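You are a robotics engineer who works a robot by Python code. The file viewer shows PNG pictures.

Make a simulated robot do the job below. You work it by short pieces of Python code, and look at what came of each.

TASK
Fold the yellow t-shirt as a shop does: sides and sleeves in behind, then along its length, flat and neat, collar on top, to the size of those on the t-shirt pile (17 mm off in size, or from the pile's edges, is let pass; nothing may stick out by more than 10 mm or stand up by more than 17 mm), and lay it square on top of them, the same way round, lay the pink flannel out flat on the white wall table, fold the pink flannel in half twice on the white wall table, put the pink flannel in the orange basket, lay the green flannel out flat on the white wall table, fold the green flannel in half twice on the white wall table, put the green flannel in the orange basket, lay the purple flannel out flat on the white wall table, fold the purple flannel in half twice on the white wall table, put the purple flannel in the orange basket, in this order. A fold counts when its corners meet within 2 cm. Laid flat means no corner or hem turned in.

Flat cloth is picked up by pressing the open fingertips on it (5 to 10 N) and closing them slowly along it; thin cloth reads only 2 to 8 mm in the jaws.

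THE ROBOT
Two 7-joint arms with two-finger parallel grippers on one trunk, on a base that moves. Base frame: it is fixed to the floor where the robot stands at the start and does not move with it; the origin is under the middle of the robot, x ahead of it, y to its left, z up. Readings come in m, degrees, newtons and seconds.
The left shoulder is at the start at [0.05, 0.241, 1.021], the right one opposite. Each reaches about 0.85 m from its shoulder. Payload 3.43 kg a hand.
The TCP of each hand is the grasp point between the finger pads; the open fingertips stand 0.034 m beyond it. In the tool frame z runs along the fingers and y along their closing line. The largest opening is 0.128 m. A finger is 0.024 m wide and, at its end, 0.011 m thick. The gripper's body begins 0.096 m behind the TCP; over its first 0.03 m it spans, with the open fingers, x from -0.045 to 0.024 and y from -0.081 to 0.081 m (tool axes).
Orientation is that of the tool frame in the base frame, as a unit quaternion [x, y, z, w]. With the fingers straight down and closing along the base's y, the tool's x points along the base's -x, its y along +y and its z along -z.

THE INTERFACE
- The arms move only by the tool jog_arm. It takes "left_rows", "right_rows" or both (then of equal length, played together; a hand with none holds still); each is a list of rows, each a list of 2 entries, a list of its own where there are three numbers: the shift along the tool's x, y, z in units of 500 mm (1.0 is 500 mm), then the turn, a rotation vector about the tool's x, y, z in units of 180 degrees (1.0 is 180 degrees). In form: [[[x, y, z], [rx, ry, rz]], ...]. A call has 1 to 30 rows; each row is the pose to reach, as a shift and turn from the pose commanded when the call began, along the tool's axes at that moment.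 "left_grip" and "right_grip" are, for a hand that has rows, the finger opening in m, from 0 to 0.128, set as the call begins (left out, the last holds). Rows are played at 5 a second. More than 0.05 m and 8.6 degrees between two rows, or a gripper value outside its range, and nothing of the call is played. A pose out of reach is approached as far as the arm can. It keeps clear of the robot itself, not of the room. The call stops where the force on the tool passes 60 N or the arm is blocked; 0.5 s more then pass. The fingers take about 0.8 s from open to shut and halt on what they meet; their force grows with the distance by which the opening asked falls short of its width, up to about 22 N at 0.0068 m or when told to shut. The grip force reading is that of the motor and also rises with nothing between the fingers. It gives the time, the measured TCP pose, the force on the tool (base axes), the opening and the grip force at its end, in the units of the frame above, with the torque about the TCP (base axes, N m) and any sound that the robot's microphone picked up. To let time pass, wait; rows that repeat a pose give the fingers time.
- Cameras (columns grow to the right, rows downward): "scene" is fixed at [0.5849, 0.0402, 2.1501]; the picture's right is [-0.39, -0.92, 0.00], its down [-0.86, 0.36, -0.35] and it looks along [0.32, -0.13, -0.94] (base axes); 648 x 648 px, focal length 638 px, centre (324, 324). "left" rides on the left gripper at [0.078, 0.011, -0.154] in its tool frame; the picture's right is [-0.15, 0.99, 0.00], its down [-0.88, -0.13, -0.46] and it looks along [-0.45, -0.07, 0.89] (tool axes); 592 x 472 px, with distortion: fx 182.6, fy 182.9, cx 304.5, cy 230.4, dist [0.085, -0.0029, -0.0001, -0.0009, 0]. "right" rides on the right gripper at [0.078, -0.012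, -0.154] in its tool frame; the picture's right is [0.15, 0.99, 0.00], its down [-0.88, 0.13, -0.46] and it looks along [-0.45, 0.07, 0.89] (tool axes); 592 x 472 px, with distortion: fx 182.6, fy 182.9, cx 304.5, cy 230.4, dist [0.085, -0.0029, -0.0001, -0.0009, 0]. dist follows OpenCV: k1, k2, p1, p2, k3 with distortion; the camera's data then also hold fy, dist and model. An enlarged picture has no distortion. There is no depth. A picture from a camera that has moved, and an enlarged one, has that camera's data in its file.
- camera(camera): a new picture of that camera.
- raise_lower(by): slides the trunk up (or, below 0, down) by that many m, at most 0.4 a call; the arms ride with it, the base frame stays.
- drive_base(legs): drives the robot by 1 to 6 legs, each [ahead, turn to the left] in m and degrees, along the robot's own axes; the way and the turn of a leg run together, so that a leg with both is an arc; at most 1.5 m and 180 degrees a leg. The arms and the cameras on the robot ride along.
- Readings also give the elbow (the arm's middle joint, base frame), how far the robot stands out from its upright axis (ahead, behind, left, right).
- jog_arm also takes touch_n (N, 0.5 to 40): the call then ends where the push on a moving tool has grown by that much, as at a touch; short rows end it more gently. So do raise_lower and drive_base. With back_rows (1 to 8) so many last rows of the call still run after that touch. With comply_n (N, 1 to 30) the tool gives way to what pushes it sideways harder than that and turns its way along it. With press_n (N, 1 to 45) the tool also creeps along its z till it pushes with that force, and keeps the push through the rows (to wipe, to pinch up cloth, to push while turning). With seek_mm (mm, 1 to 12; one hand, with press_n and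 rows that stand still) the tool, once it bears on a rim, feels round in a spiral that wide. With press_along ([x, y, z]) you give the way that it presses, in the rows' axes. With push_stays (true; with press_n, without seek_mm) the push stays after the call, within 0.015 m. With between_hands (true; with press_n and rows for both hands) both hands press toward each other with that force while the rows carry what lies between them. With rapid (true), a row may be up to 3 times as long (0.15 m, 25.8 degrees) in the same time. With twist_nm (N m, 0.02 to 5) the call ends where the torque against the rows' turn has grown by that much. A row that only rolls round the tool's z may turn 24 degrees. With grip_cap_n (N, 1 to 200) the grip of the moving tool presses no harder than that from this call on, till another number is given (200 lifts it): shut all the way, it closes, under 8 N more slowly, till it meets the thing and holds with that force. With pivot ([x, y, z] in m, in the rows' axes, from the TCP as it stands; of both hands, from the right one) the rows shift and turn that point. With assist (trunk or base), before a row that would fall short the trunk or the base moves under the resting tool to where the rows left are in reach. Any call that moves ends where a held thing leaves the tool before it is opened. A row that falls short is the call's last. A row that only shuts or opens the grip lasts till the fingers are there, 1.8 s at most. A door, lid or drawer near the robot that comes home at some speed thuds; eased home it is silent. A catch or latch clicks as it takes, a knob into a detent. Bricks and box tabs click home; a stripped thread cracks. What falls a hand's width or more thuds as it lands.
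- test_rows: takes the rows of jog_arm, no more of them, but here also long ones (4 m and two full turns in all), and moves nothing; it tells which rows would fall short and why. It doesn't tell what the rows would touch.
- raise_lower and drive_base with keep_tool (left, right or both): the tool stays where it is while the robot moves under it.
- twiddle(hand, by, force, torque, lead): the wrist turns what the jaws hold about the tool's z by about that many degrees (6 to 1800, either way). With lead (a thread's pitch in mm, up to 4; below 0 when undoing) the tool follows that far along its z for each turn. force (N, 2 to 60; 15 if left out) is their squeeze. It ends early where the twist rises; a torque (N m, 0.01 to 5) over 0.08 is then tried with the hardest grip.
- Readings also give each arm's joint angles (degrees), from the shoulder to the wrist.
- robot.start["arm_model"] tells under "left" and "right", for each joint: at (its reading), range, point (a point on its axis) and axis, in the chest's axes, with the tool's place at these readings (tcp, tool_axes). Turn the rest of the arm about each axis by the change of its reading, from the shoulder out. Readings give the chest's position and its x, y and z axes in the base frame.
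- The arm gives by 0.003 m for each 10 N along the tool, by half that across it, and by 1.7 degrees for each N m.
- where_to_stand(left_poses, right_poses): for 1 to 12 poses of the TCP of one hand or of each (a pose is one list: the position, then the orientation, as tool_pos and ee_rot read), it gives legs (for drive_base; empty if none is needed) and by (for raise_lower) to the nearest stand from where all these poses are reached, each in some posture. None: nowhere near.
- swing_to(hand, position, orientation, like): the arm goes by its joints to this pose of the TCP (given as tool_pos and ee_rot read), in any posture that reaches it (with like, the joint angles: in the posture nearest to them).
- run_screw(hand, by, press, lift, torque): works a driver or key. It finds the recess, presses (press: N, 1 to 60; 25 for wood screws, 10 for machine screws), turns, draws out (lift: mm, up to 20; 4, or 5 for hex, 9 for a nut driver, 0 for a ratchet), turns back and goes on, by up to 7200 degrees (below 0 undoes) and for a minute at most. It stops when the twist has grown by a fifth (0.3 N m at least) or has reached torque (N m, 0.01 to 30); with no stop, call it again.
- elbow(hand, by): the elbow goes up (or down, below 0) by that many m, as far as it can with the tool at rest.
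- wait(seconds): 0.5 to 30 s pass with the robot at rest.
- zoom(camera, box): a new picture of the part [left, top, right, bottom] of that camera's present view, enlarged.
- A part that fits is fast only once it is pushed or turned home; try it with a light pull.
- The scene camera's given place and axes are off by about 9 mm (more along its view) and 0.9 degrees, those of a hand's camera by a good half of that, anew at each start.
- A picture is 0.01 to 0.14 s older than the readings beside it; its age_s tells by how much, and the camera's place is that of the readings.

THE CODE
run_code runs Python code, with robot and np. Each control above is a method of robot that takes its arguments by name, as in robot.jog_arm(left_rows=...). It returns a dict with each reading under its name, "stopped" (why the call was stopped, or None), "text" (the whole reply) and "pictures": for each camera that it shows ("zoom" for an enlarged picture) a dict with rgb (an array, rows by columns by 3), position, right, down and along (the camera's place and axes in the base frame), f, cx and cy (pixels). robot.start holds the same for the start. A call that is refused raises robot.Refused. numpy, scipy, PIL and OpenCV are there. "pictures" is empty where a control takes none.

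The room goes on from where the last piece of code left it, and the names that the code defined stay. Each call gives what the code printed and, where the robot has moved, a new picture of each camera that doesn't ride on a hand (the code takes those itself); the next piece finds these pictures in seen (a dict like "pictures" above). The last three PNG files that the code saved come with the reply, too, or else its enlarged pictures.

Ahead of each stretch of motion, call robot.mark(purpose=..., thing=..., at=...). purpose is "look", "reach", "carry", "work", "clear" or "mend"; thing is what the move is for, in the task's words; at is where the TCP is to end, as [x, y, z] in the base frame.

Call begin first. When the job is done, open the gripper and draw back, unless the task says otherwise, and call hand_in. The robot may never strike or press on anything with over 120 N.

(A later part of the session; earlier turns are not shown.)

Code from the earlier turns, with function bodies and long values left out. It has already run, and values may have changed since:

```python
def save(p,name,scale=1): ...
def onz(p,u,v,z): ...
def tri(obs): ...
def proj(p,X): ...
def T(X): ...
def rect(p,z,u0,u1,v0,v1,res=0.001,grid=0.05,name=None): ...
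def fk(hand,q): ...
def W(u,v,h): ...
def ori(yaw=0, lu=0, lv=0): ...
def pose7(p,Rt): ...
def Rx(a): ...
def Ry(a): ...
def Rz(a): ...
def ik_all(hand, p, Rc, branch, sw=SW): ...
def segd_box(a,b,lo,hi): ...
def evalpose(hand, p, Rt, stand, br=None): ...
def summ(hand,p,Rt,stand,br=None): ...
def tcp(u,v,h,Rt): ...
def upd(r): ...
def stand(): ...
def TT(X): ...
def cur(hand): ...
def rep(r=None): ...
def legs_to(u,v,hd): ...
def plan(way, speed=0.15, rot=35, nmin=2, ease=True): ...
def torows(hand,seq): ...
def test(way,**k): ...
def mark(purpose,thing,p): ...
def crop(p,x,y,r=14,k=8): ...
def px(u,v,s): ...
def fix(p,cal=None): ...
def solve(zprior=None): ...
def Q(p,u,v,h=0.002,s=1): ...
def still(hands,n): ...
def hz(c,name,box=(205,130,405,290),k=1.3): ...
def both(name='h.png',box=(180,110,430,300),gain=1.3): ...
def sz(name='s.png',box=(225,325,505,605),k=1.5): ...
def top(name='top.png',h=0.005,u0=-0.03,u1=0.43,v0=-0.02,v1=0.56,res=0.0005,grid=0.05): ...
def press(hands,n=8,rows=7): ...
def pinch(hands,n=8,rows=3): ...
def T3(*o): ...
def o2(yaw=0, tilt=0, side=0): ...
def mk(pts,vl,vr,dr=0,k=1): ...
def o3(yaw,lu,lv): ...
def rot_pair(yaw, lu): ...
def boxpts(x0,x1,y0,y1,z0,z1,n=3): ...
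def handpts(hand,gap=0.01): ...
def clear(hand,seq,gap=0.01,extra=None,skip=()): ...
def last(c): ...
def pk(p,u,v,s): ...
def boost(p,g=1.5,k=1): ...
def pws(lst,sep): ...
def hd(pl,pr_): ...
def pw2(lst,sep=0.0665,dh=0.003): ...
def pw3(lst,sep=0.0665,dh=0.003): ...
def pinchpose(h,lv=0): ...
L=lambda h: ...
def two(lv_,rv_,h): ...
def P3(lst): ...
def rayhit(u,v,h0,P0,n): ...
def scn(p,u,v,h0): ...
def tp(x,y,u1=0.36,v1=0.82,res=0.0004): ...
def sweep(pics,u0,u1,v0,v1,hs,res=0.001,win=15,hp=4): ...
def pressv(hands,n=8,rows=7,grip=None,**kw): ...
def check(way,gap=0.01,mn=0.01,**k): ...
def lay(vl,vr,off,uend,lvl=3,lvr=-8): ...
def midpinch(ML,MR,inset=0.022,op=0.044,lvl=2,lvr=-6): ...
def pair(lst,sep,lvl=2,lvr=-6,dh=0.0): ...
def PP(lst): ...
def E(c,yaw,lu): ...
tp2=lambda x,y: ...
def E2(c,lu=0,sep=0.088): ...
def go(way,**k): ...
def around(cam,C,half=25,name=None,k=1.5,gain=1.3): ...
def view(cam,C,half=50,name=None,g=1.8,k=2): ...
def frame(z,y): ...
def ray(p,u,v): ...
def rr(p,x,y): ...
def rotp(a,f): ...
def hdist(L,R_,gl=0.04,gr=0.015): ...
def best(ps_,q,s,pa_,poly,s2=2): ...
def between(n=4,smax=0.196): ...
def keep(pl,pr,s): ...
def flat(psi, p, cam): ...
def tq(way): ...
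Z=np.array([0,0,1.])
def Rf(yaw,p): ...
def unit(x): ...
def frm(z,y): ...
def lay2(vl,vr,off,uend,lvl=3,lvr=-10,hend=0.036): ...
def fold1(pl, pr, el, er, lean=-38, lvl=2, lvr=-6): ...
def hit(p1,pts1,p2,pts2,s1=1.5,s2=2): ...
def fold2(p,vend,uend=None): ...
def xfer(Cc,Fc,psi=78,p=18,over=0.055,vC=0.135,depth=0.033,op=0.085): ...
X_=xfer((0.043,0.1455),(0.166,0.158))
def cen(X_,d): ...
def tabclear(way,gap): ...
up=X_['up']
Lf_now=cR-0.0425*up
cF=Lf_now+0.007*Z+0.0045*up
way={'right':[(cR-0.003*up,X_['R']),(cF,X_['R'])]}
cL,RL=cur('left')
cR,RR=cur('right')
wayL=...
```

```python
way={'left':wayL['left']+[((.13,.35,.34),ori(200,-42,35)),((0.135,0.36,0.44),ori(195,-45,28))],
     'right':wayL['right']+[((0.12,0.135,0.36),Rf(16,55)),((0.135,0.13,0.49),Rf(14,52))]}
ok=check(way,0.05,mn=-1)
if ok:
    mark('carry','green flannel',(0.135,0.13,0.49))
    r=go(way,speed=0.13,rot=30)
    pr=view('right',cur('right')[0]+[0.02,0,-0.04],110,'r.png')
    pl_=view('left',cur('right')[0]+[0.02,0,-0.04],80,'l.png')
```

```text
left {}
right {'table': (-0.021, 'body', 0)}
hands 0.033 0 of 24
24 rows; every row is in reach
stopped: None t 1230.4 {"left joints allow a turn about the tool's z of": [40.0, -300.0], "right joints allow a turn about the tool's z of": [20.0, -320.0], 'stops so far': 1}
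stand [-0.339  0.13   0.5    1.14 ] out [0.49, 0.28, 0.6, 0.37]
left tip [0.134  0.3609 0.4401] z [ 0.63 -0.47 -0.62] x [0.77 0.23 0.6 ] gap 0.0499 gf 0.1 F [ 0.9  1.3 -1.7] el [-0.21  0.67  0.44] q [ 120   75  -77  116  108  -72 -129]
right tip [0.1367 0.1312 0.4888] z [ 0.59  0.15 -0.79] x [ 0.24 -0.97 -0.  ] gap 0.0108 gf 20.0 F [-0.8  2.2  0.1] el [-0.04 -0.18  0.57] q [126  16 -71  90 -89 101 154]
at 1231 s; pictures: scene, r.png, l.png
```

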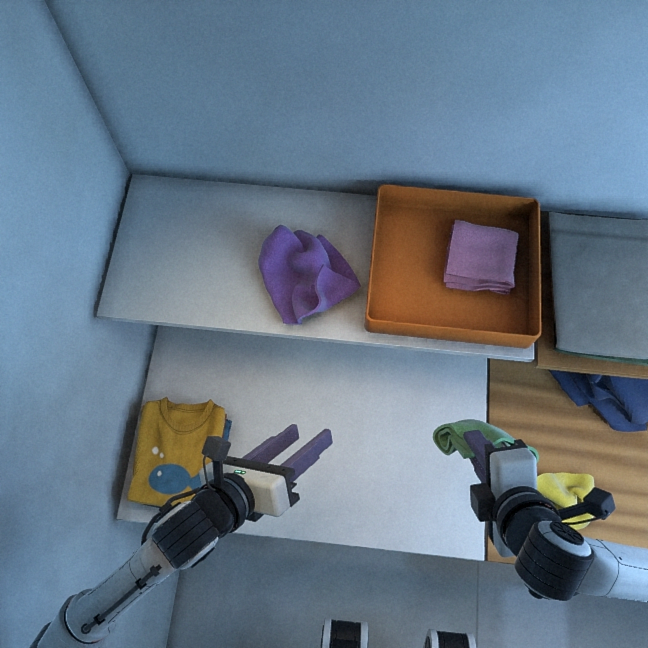

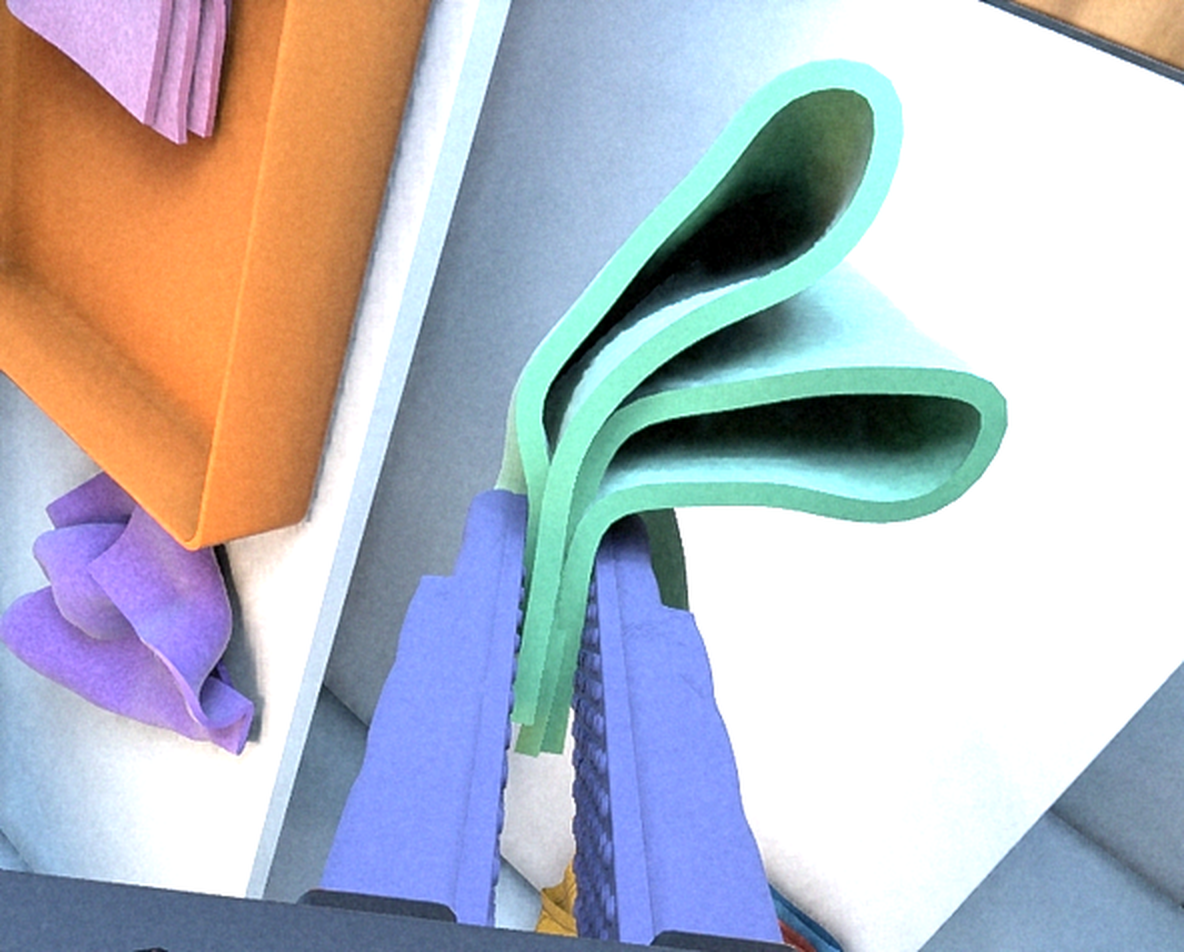

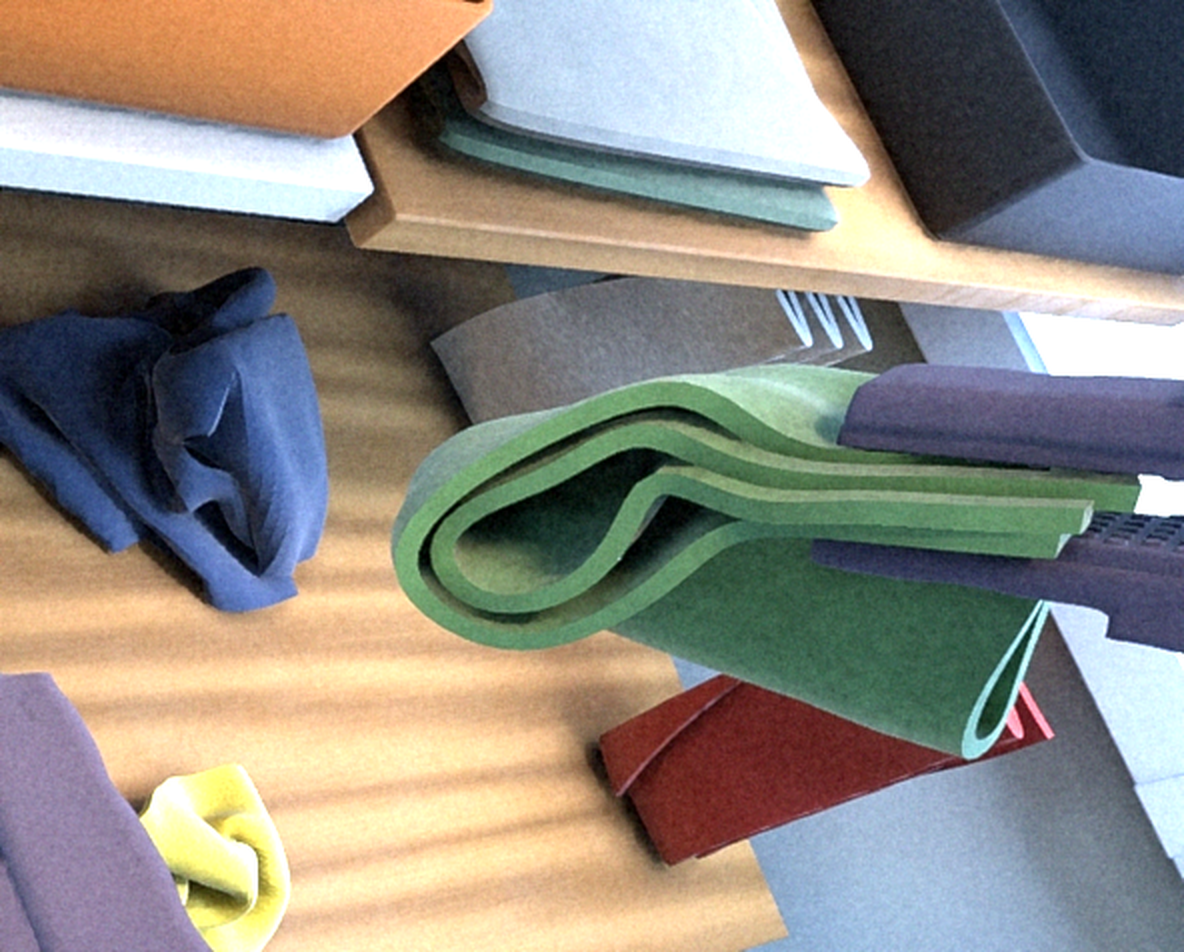

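```python
def layway(vv,yaw=0,du=0,p=50):
    P=[(0.555,0.10,0.485),(0.562,0.10,0.452),(0.55,.101,.443),(.525,.104,.436),(.502,.109,.42),(.489,.111,.404),(.482,.117,.393),(.478,.121,.385)]
    return [(np.array([u+du,v-0.121+vv,h]),Rf(yaw,p)) for u,v,h in P]
for fw in (0.17,0.19):
  for yaw in (0,8,15):
    off=np.array([fw,0,0.08])
    w={'right':[(np.array([0.42,0.2,0.56])-off,Rf(yaw+4,51))]+[(p-off,R_) for p,R_ in layway(0.245,yaw)], }
    w['left']=[(cur('left')[0]+[0,0.12,0],cur('left')[1])]*len(w['right'])
    print(fw,yaw,tq(w))
ps=view('scene',(0.47,0.25,0.37),150,'s.png')
```

```text
0.17 0 row 8: the arm would meet the robot's body; short by 0.032 m and 1.0 degrees; another posture of the arm reach
0.17 8 row 8: the arm would meet the robot's body; short by 0.003 m and 0.0 degrees; another posture of the arm reach
0.17 15 row 9: the arm would meet the robot's body; short by 0.014 m and 0.0 degrees; another posture of the arm reach
0.19 0 row 8: the arm would meet the robot's body; short by 0.016 m and 0.0 degrees; another posture of the arm reach
0.19 8 row 9: the arm would meet the robot's body; short by 0.012 m and 0.0 degrees; another posture of the arm reach
0.19 15 row 10: the arm would meet the robot's body; short by 0.01 m and 0.0 degrees; another posture of the arm reach
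at 1231 s; pictures: scene, s.png
```

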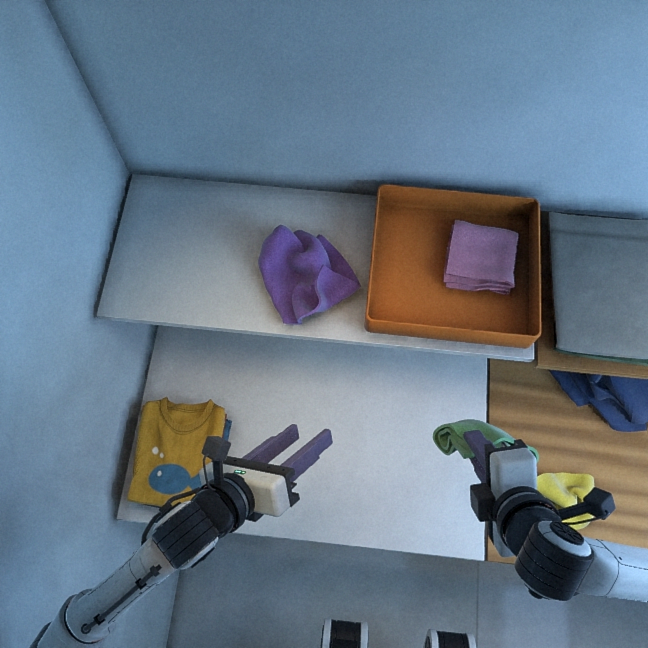

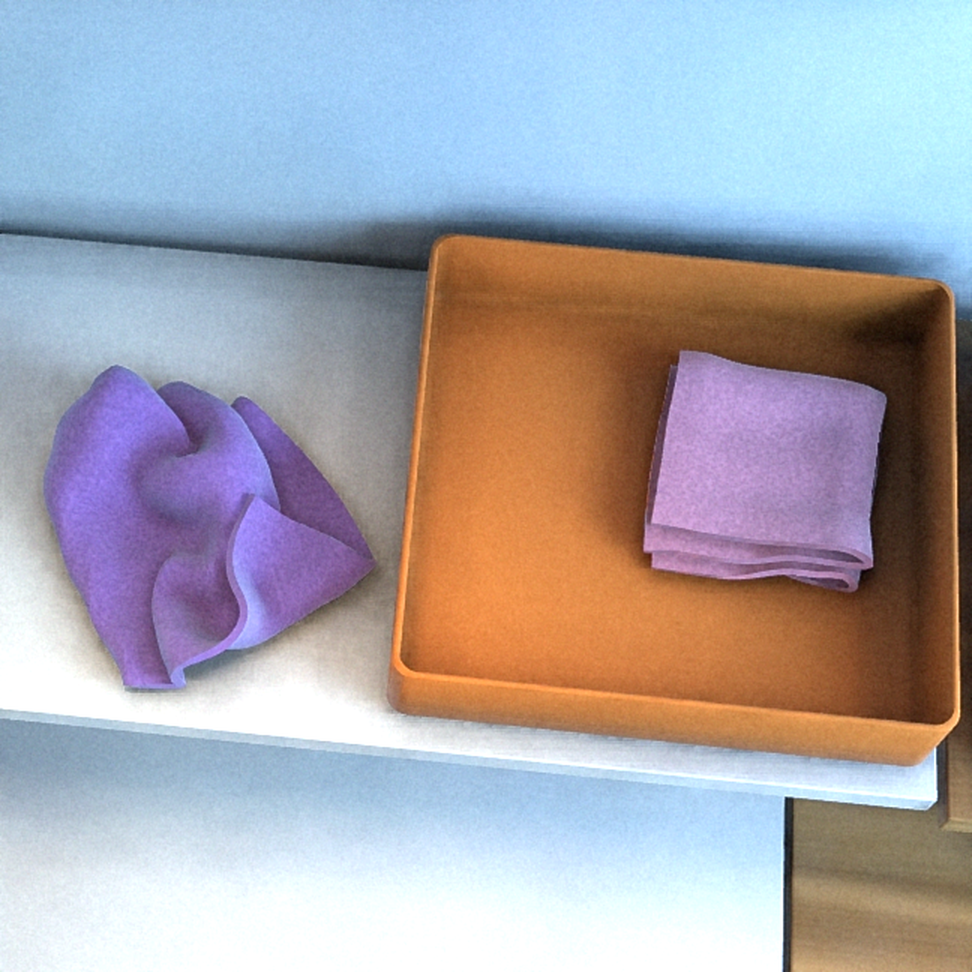

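```python
def vis(P,fw,th,up_):
    # map poses (table frame, after an arc leg [fw,th] and a raise) into the present stand
    su,sv,sa,_=stand();a0=np.radians(sa);t=np.radians(th)
    d=fw*(np.sinc(t/2/np.pi));b=np.array([su+d*np.cos(a0+t/2),sv+d*np.sin(a0+t/2),up_]);b0=np.array([su,sv,0])
    M=Rz(-t)
    return [(b0+M@(np.array(p)-b),M@R_) for p,R_ in P]
for th in (0,5,9):
  for up_ in (0.08,0.12):
    for yaw,p in ((0,50),(10,50),(10,42),(20,45)):
        P=[(np.array([0.42,0.2,0.50+up_*0.7]),Rf(yaw+4,51))]+layway(0.245,yaw,p=p)
        w={'right':vis(P,0.18,th,up_)}
        w['left']=[(cur('left')[0]+[0,0.12,0],cur('left')[1])]*len(w['right'])
        print(th,up_,yaw,p,tq(w))
```

```text
0 0.08 0 50 row 8: the arm would meet the robot's body; short by 0.019 m and 0.0 degrees; another posture of the arm reach
0 0.08 10 50 row 9: the arm would meet the robot's body; short by 0.013 m and 0.0 degrees; another posture of the arm reach
0 0.08 10 42 ok
0 0.08 20 45 ok
0 0.12 0 50 row 9: the arm would meet the robot's body; short by 0.03 m and 1.0 degrees; another posture of the arm reache
0 0.12 10 50 row 10: the arm would meet the robot's body; short by 0.005 m and 0.0 degrees; another posture of the arm reac
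0 0.12 10 42 ok
0 0.12 20 45 ok
5 0.08 0 50 row 10: the arm would meet the robot's body; short by 0.008 m and 0.0 degrees; another posture of the arm reac
5 0.08 10 50 ok
5 0.08 10 42 ok
5 0.08 20 45 ok
5 0.12 0 50 ok
5 0.12 10 50 ok
5 0.12 10 42 ok
5 0.12 20 45 ok
9 0.08 0 50 ok
9 0.08 10 50 ok
9 0.08 10 42 ok
9 0.08 20 45 ok
9 0.12 0 50 ok
9 0.12 10 50 ok
9 0.12 10 42 ok
9 0.12 20 45 ok
at 1231 s; pictures: scene
```

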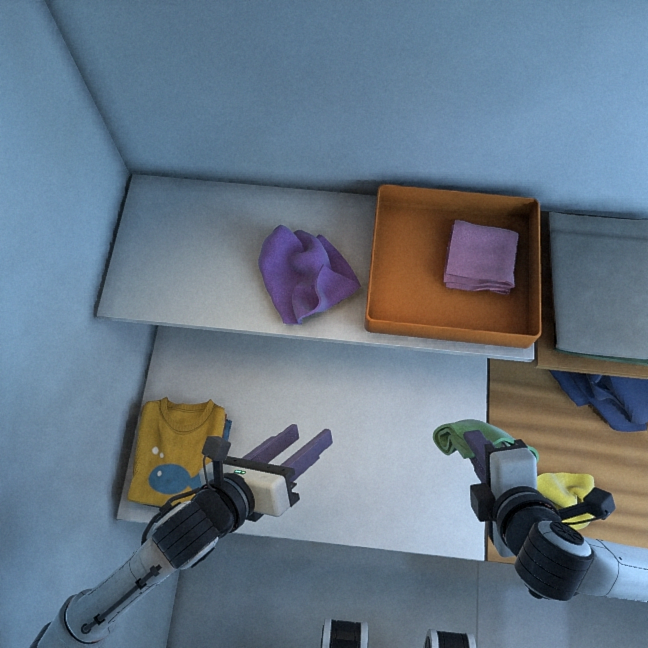

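```python
mark('carry','green flannel',(0.31,0.21,0.57))
r=upd(robot.raise_lower(by=0.08));rep(r)
r=upd(robot.drive_base(legs=[[0.175,8]]));rep(r)
pr=view('right',cur('right')[0]+[0.06,0,-0.06],150,'r.png',g=1.4)
pl_=view('left',cur('right')[0]+[0.08,0,-0.08],130,'l.png',g=1.4)
```

```text
stopped: None t 1232.5 {'stops so far': 1}
stand [-0.339  0.13   0.5    1.221] out [0.49, 0.28, 0.6, 0.37]
left tip [0.1347 0.361  0.5186] z [ 0.63 -0.47 -0.62] x [0.77 0.23 0.6 ] gap 0.0499 gf 0.0 F [ 0.6  1.1 -2.5] el [-0.21  0.67  0.52] q [ 121   75  -78  116  108  -72 -129]
right tip [0.1372 0.1311 0.5678] z [ 0.59  0.15 -0.79] x [ 0.24 -0.97  0.  ] gap 0.0108 gf 19.0 F [-1.2  1.7  0.1] el [-0.04 -0.18  0.65] q [126  16 -71  90 -89 101 153]
stopped: None t 1235.0 {'stops so far': 1}
stand [-0.162  0.146  8.2    1.221] out [0.49, 0.28, 0.6, 0.37]
left tip [0.2739 0.4342 0.5195] z [ 0.69 -0.38 -0.62] x [0.73 0.33 0.6 ] gap 0.0499 gf 0.0 F [-0.2  2.6 -1.8] el [-0.11  0.69  0.52] q [ 121   75  -78  116  108  -72 -129]
right tip [0.3075 0.2072 0.5687] z [ 0.57  0.23 -0.79] x [ 0.37 -0.93 -0.  ] gap 0.0108 gf 19.8 F [-0.9  2.   1. ] el [ 0.17 -0.12  0.65] q [126  16 -71  90 -89 101 154]
at 1235 s; pictures: scene, r.png, l.png
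```

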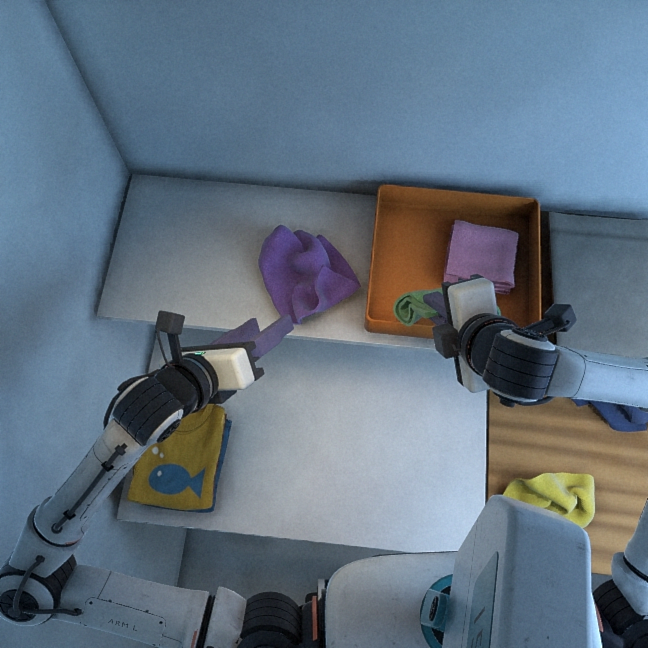

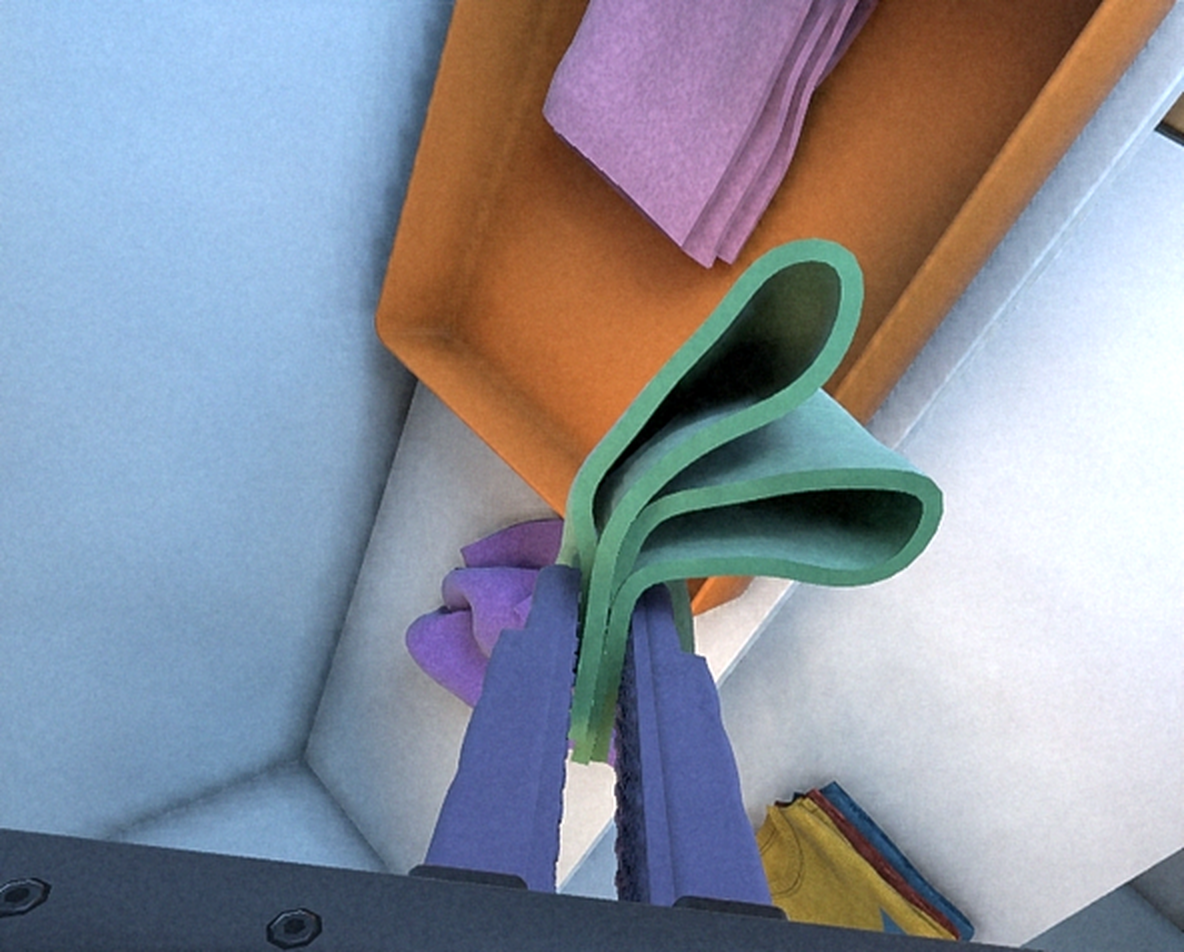

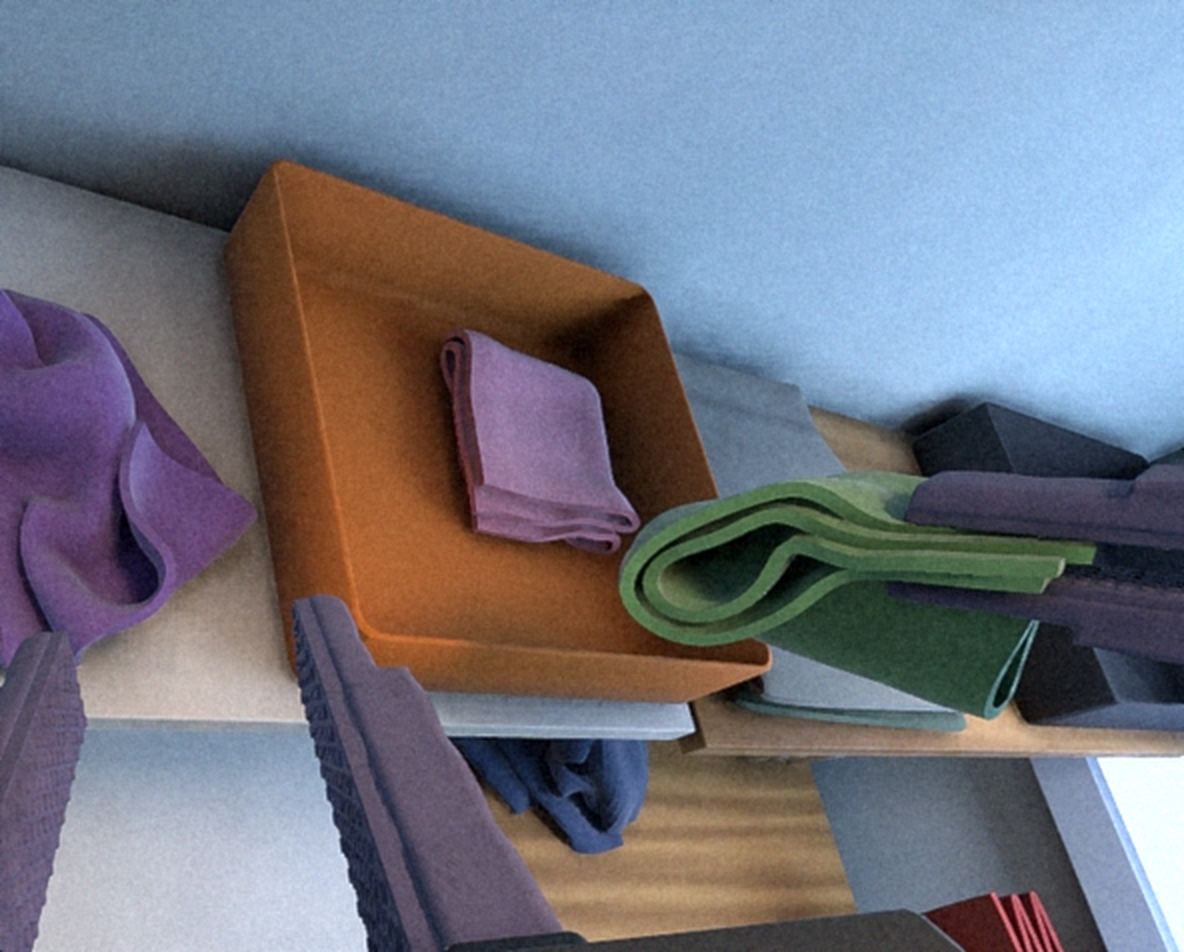

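```python
print('purple top corner',T3(pk(ps,253,494,1.5),pk(pl_,140,420,2)))
print('purple right tip',T3(pk(ps,375,563,1.5),pk(pl_,256,512,2)))
print('pink near-left top',T3(pk(ps,652,523,1.5),pk(pl_,476,486,2),pk(pr,681,243,2)))
print('pink far-left top',T3(pk(ps,681,351,1.5),pk(pr,544,112,2)))
print('rim far-left',T3(pk(ps,440,238,1.5),pk(pl_,276,163,2),pk(pr,378,333,2)))
print('rim near-left',T3(pk(ps,398,666,1.5),pk(pl_,362,632,2)))
way={'right':[((0.43,0.225,0.54),Rf(8,51)),((0.545,0.228,0.495),Rf(0,50))],'left':[((0.32,0.43,0.52),ori(202,-52,28)),((0.37,0.42,0.505),ori(200,-60,30))]}
check(way,0.05,skip=('basket',))
print(tq({'right':way['right']+layway(0.245)[1:],'left':way['left']+[way['left'][-1]]*7}))
```

```text
purple top corner (array([0.4418, 0.3783, 0.3946]), [0.0011, 0.0011])
purple right tip (array([0.4217, 0.3093, 0.3674]), [0.0022, 0.0022])
pink near-left top (array([0.4602, 0.1611, 0.37  ]), [0.0023, 0.0008, 0.0019])
pink far-left top (array([0.5614, 0.1492, 0.3807]), [0.0001, 0.0001])
rim far-left (array([0.6022, 0.2913, 0.4105]), [0.0014, 0.0009, 0.0006])
rim near-left (array([0.344 , 0.2924, 0.4074]), [0.0002, 0.0002])
right {'back': (0.035, 'fing', 10)}
left {}
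hands 0.123 10 of 11
11 rows; every row is in reach
ok
at 1235 s; pictures: scene
```

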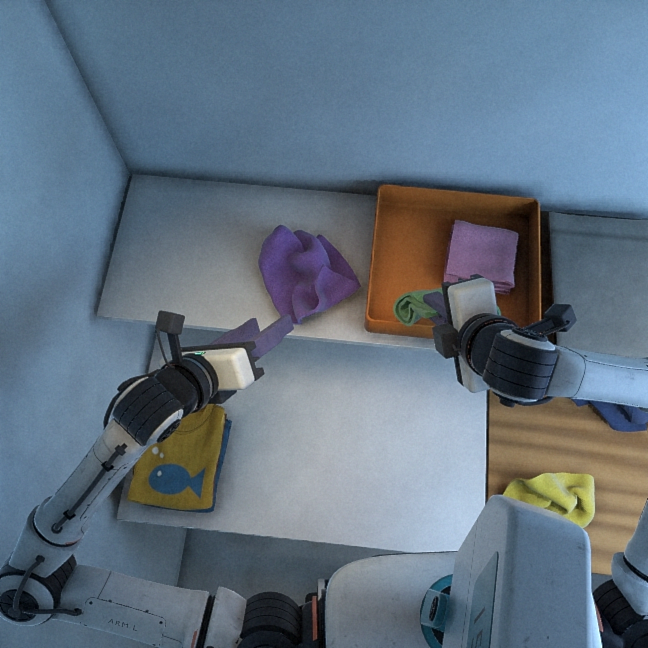

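```python
mark('carry','green flannel',(0.545,0.228,0.495))
r=go(way,speed=0.13)
pr=view('right',cur('right')[0]+[0.0,0,-0.06],130,'r.png',g=1.4)
pl_=view('left',cur('right')[0]+[-0.02,0,-0.07],90,'l.png',g=1.4)
ps=view('scene',(0.5,0.22,0.4),110,'s.png')
```

```text
stopped: None t 1238.4 {"left joints allow a turn about the tool's z of": [20.0, -320.0], "right joints allow a turn about the tool's z of": [30.0, -310.0], 'stops so far': 1}
stand [-0.162  0.146  8.2    1.221] out [0.73, 0.28, 0.59, 0.3]
left tip [0.3697 0.4199 0.5055] z [ 0.75 -0.5  -0.43] x [0.62 0.3  0.73] gap 0.0499 gf 0.1 F [-0.3  2.1 -2.2] el [-0.07  0.69  0.5 ] q [ 106   71  -79  108  106  -49 -145]
right tip [0.545  0.2283 0.4949] z [ 0.64 -0.   -0.77] x [ 0. -1.  0.] gap 0.0108 gf 20.3 F [-2.1  2.4  1.4] el [0.18 0.02 0.59] q [ 115  -11  -86   28 -106   84  136]
at 1238 s; pictures: scene, r.png, l.png, s.png
```

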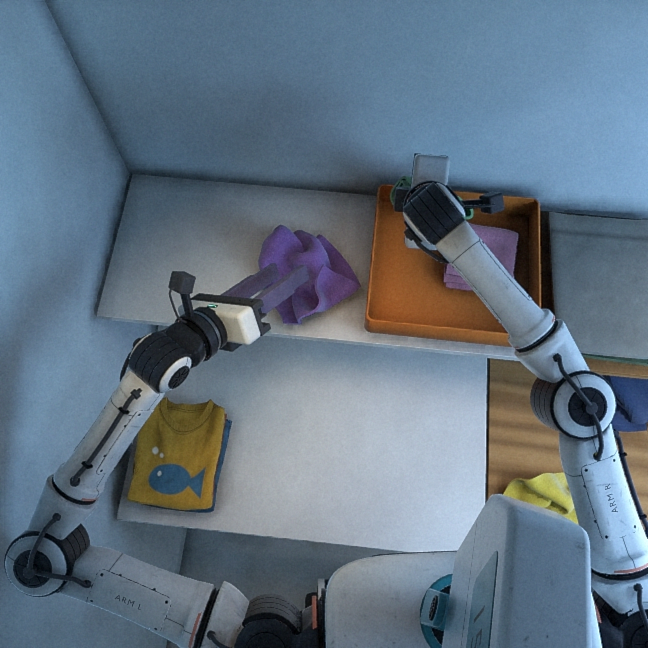

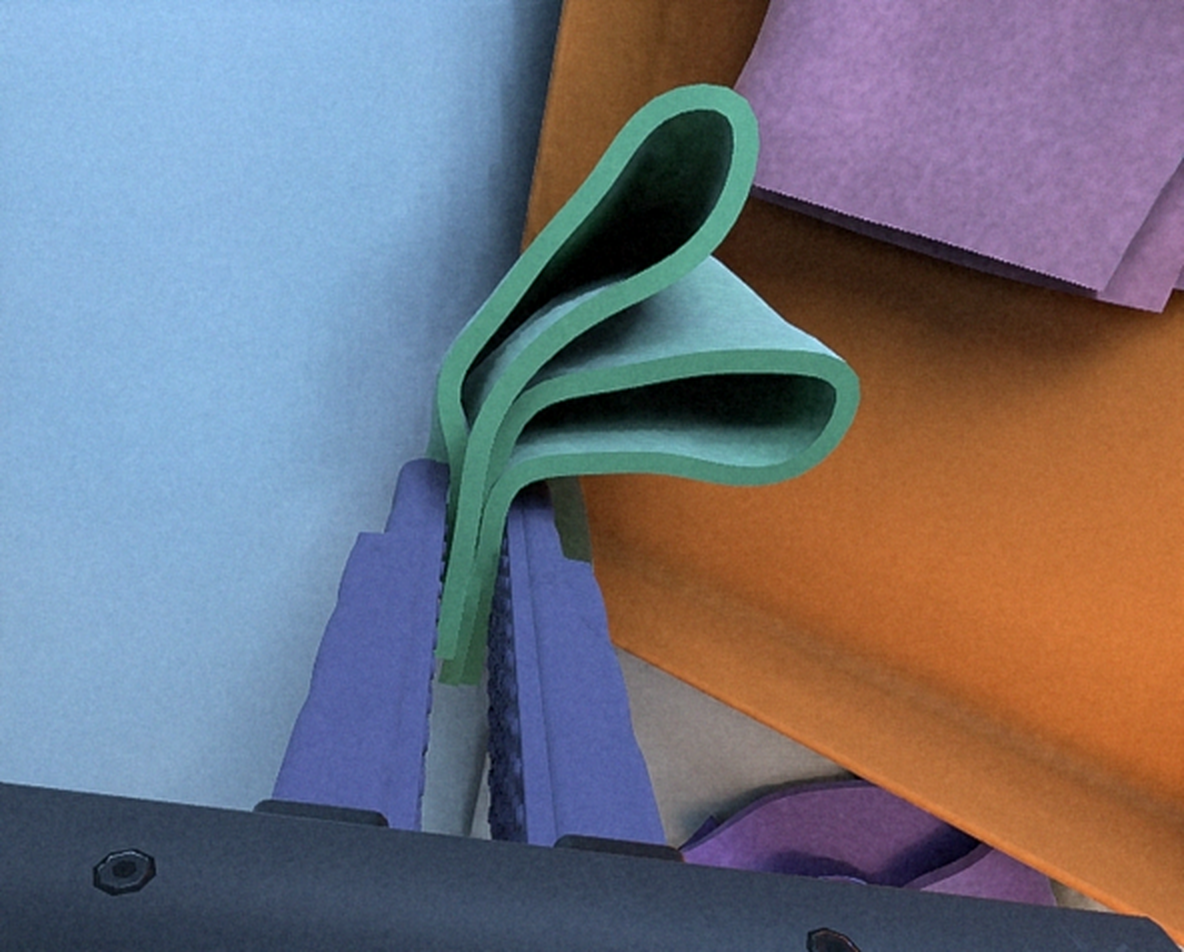

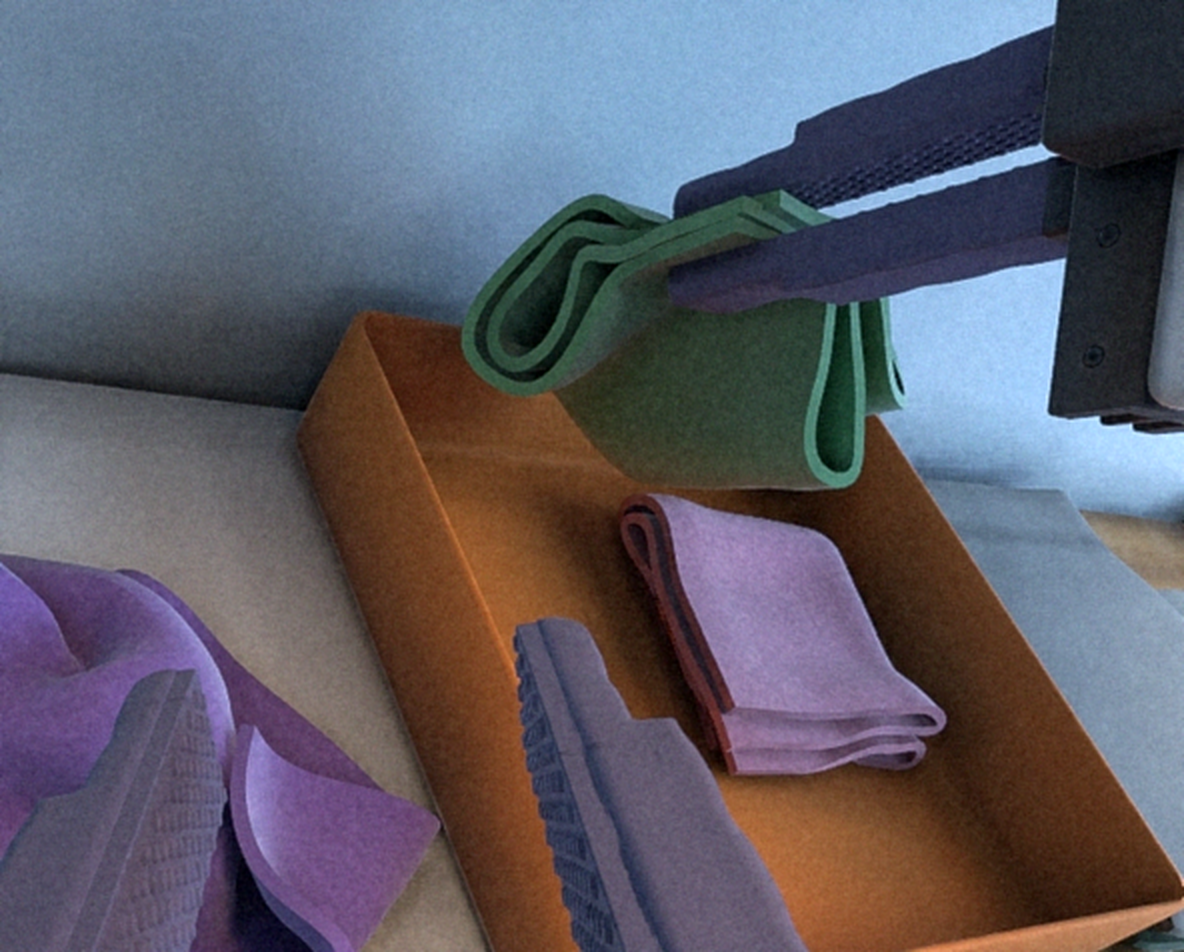

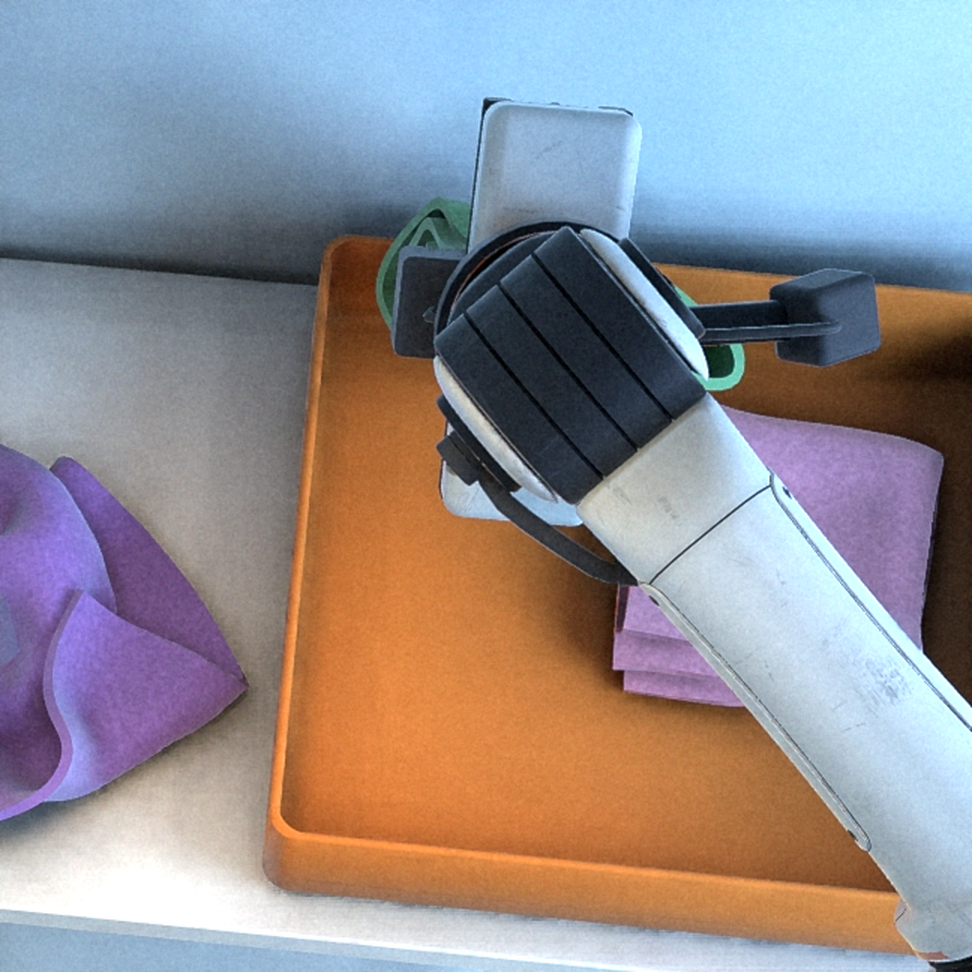

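```python
print('left loop',T3(pk(ps,381,315,1.5),pk(pl_,500,385,2)))
print('lower right loop',T3(pk(pr,858,390,2),pk(pl_,838,486,2)))
print('upper right loop',T3(pk(pr,725,88,2),pk(pl_,900,405,2)))
print('floor left far corner',T3(pk(ps,335,318,1.5),pk(pl_,425,455,2)))
print('purple top',T3(pk(ps,80,590,1.5),pk(pl_,246,725,2)))
```

```text
left loop (array([0.5509, 0.2694, 0.4346]), [0.0023, 0.0023])
lower right loop (array([0.4798, 0.183 , 0.4671]), [0.0016, 0.0016])
upper right loop (array([0.5163, 0.1354, 0.4764]), [0.0006, 0.0006])
floor left far corner (array([0.5577, 0.2834, 0.4049]), [0.0101, 0.0101])
purple top (array([0.4419, 0.3782, 0.3949]), [0.0013, 0.0013])
at 1238 s; pictures: none, as the robot has not moved
```

```python
P=[(0.558,0.224,0.48),(0.566,0.223,0.453),(0.555,.224,.443),(.53,.226,.436)]
way={'right':[(p,Rf(0,50)) for p in P]}
if check(way,0.011,skip=('basket',)):
    mark('carry','green flannel',(0.483,0.238,0.385))
    r=go(way,speed=0.05)
    pr=view('right',cur('right')[0]+[0.0,0,-0.04],130,'r.png',g=1.4)
    pl_=view('left',cur('right')[0]+[-0.0,0,-0.03],80,'l.png',g=1.6)
    ps=view('scene',(0.5,0.22,0.4),110,'s.png')
```

```text
right {'back': (0.034, 'fing', 1)}
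hands 0.13 4 of 5
5 rows; every row is in reach
stopped: None t 1241.6 {"right joints allow a turn about the tool's z of": [20.0, -320.0], 'stops so far': 1}
stand [-0.162  0.146  8.2    1.221] out [0.71, 0.28, 0.59, 0.29]
left tip [0.3697 0.419  0.5055] z [ 0.75 -0.5  -0.43] x [0.62 0.3  0.73] gap 0.0499 gf 0.1 F [-0.7  1.8 -2.2] el [-0.07  0.69  0.5 ] q [ 106   71  -79  108  106  -48 -145]
right tip [0.5293 0.2271 0.4358] z [ 0.64  0.   -0.77] x [-0. -1. -0.] gap 0.0108 gf 19.6 F [-1.2  1.3  2.5] el [ 0.2  -0.02  0.57] q [ 110   -1  -89   51 -109   83  151]
at 1242 s; pictures: scene, r.png, l.png, s.png
```

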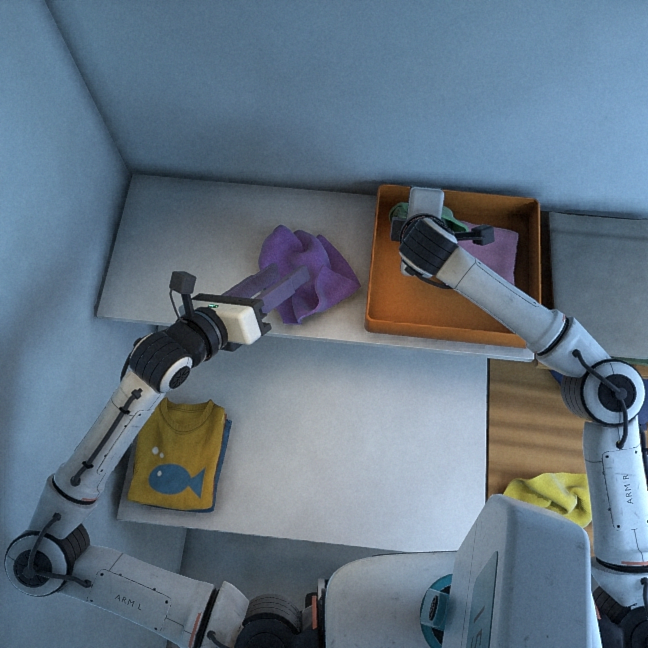

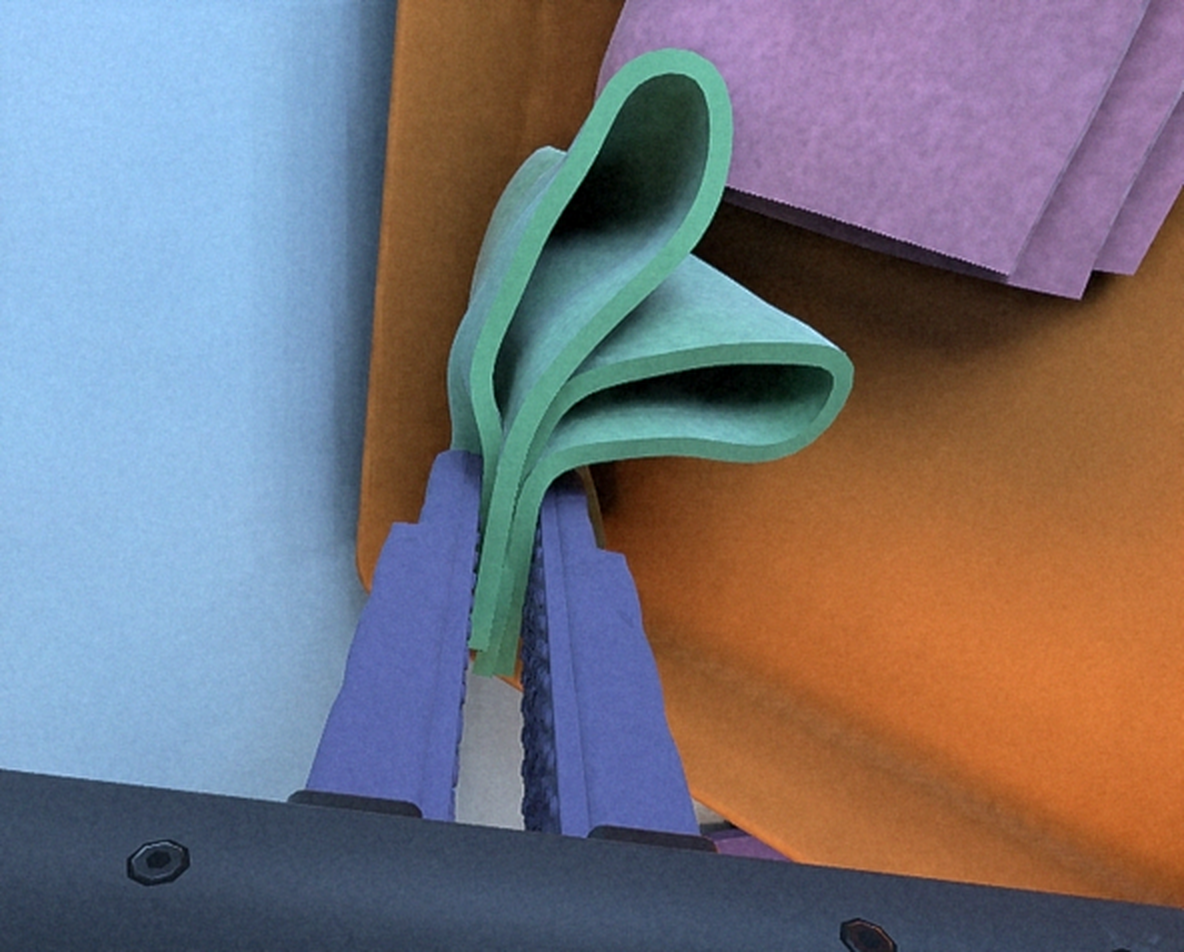

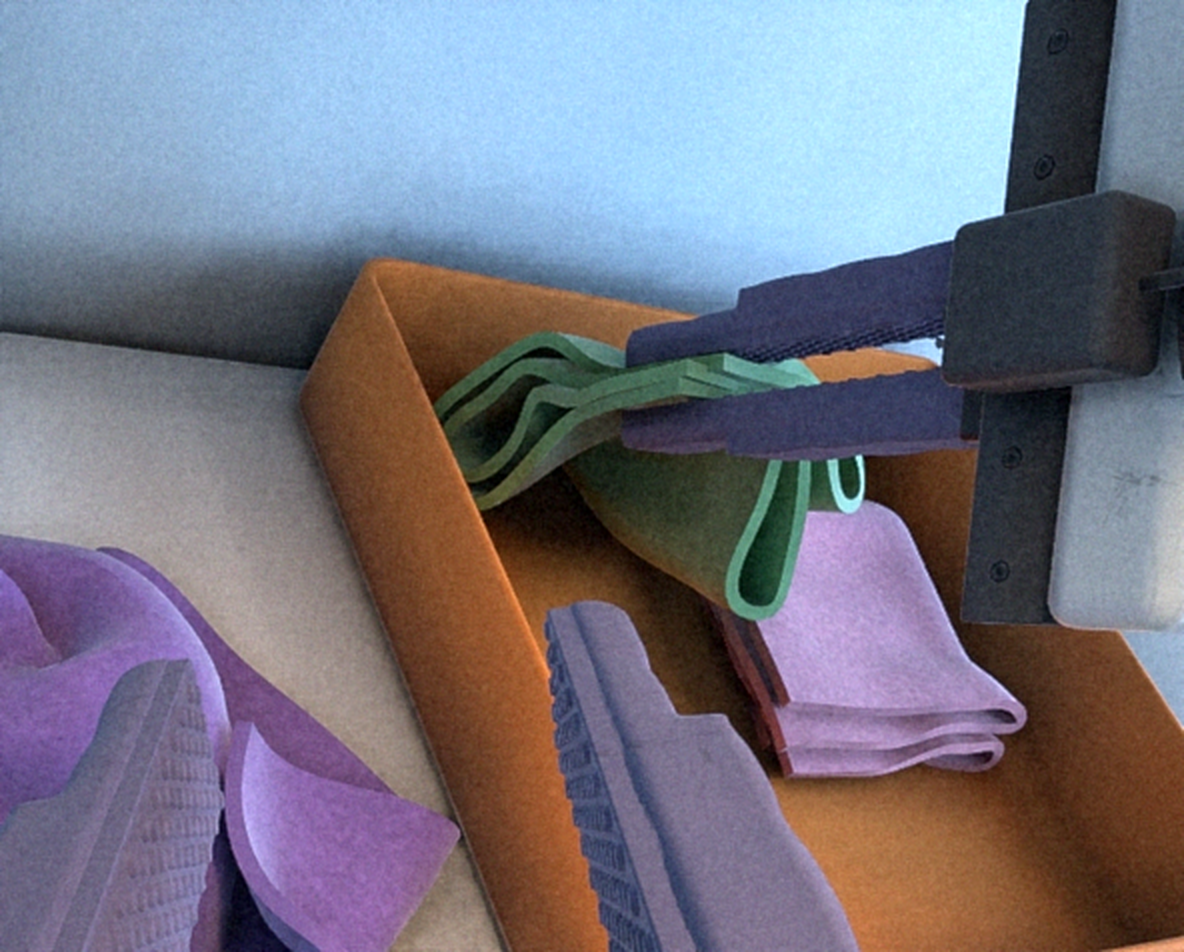

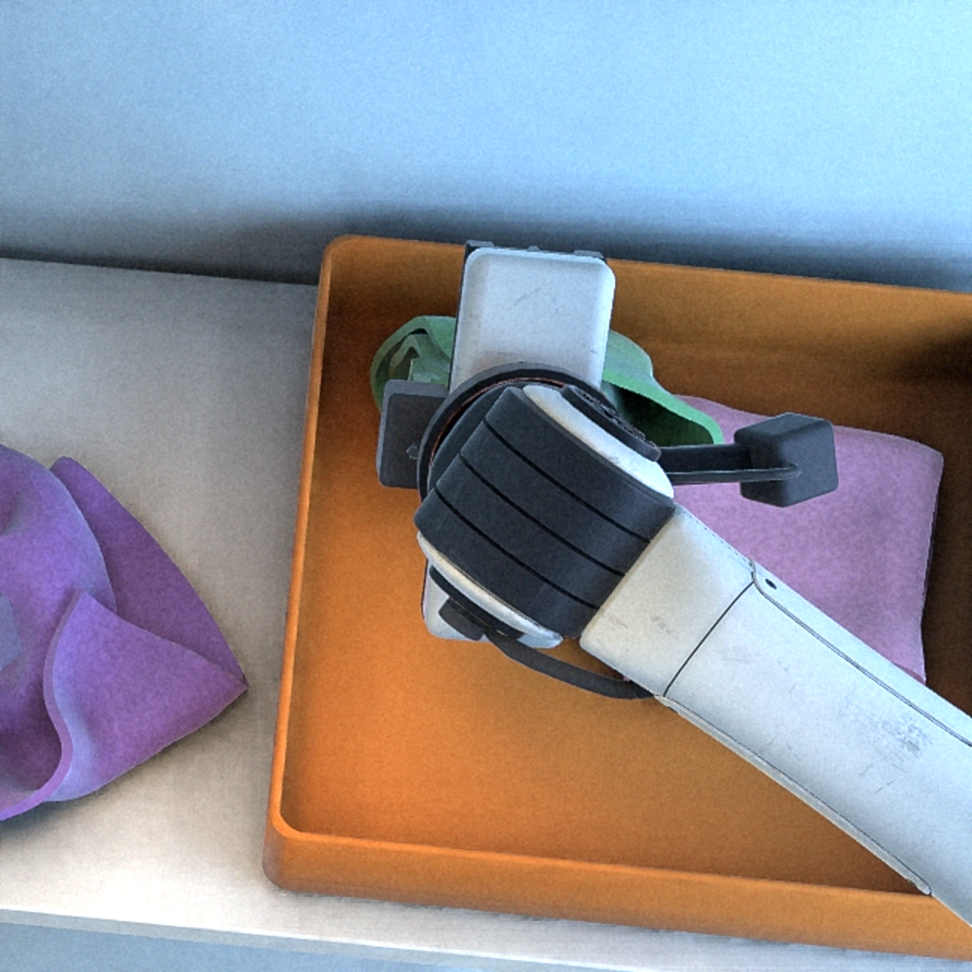

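```python
P=[(.507,.232,.42),(.494,.236,.404),(.487,.241,.393),(.483,.244,.385)]
way={'right':[(p,Rf(0,50)) for p in P]}
if check(way,0.011,skip=('basket',)):
    r=go(way,speed=0.04)
    pr=view('right',cur('right')[0]+[0.02,0,-0.0],130,'r.png',g=1.4)
    pl_=view('left',cur('right')[0]+[-0.0,0,0.0],80,'l.png',g=1.6)
    ps=view('scene',(0.5,0.22,0.4),110,'s.png')
```

```text
right {'shelf': (0.012, 'fing', 4)}
hands 0.112 4 of 5
5 rows; every row is in reach
stopped: None t 1244.8 {"right joints allow a turn about the tool's z of": [10.0, -340.0], 'stops so far': 1}
stand [-0.162  0.146  8.2    1.221] out [0.67, 0.28, 0.59, 0.3]
left tip [0.3697 0.419  0.5055] z [ 0.75 -0.5  -0.43] x [0.62 0.3  0.73] gap 0.0499 gf 0.1 F [-0.5  2.1 -2.8] el [-0.07  0.69  0.5 ] q [ 106   71  -79  108  106  -48 -145]
right tip [0.4831 0.2434 0.3847] z [ 0.64  0.   -0.77] x [-0. -1. -0.] gap 0.0108 gf 19.3 F [-2.   2.2  0.3] el [ 0.21 -0.04  0.56] q [ 107    2  -91   68 -112   85  165]
at 1245 s; pictures: scene, r.png, l.png, s.png
```

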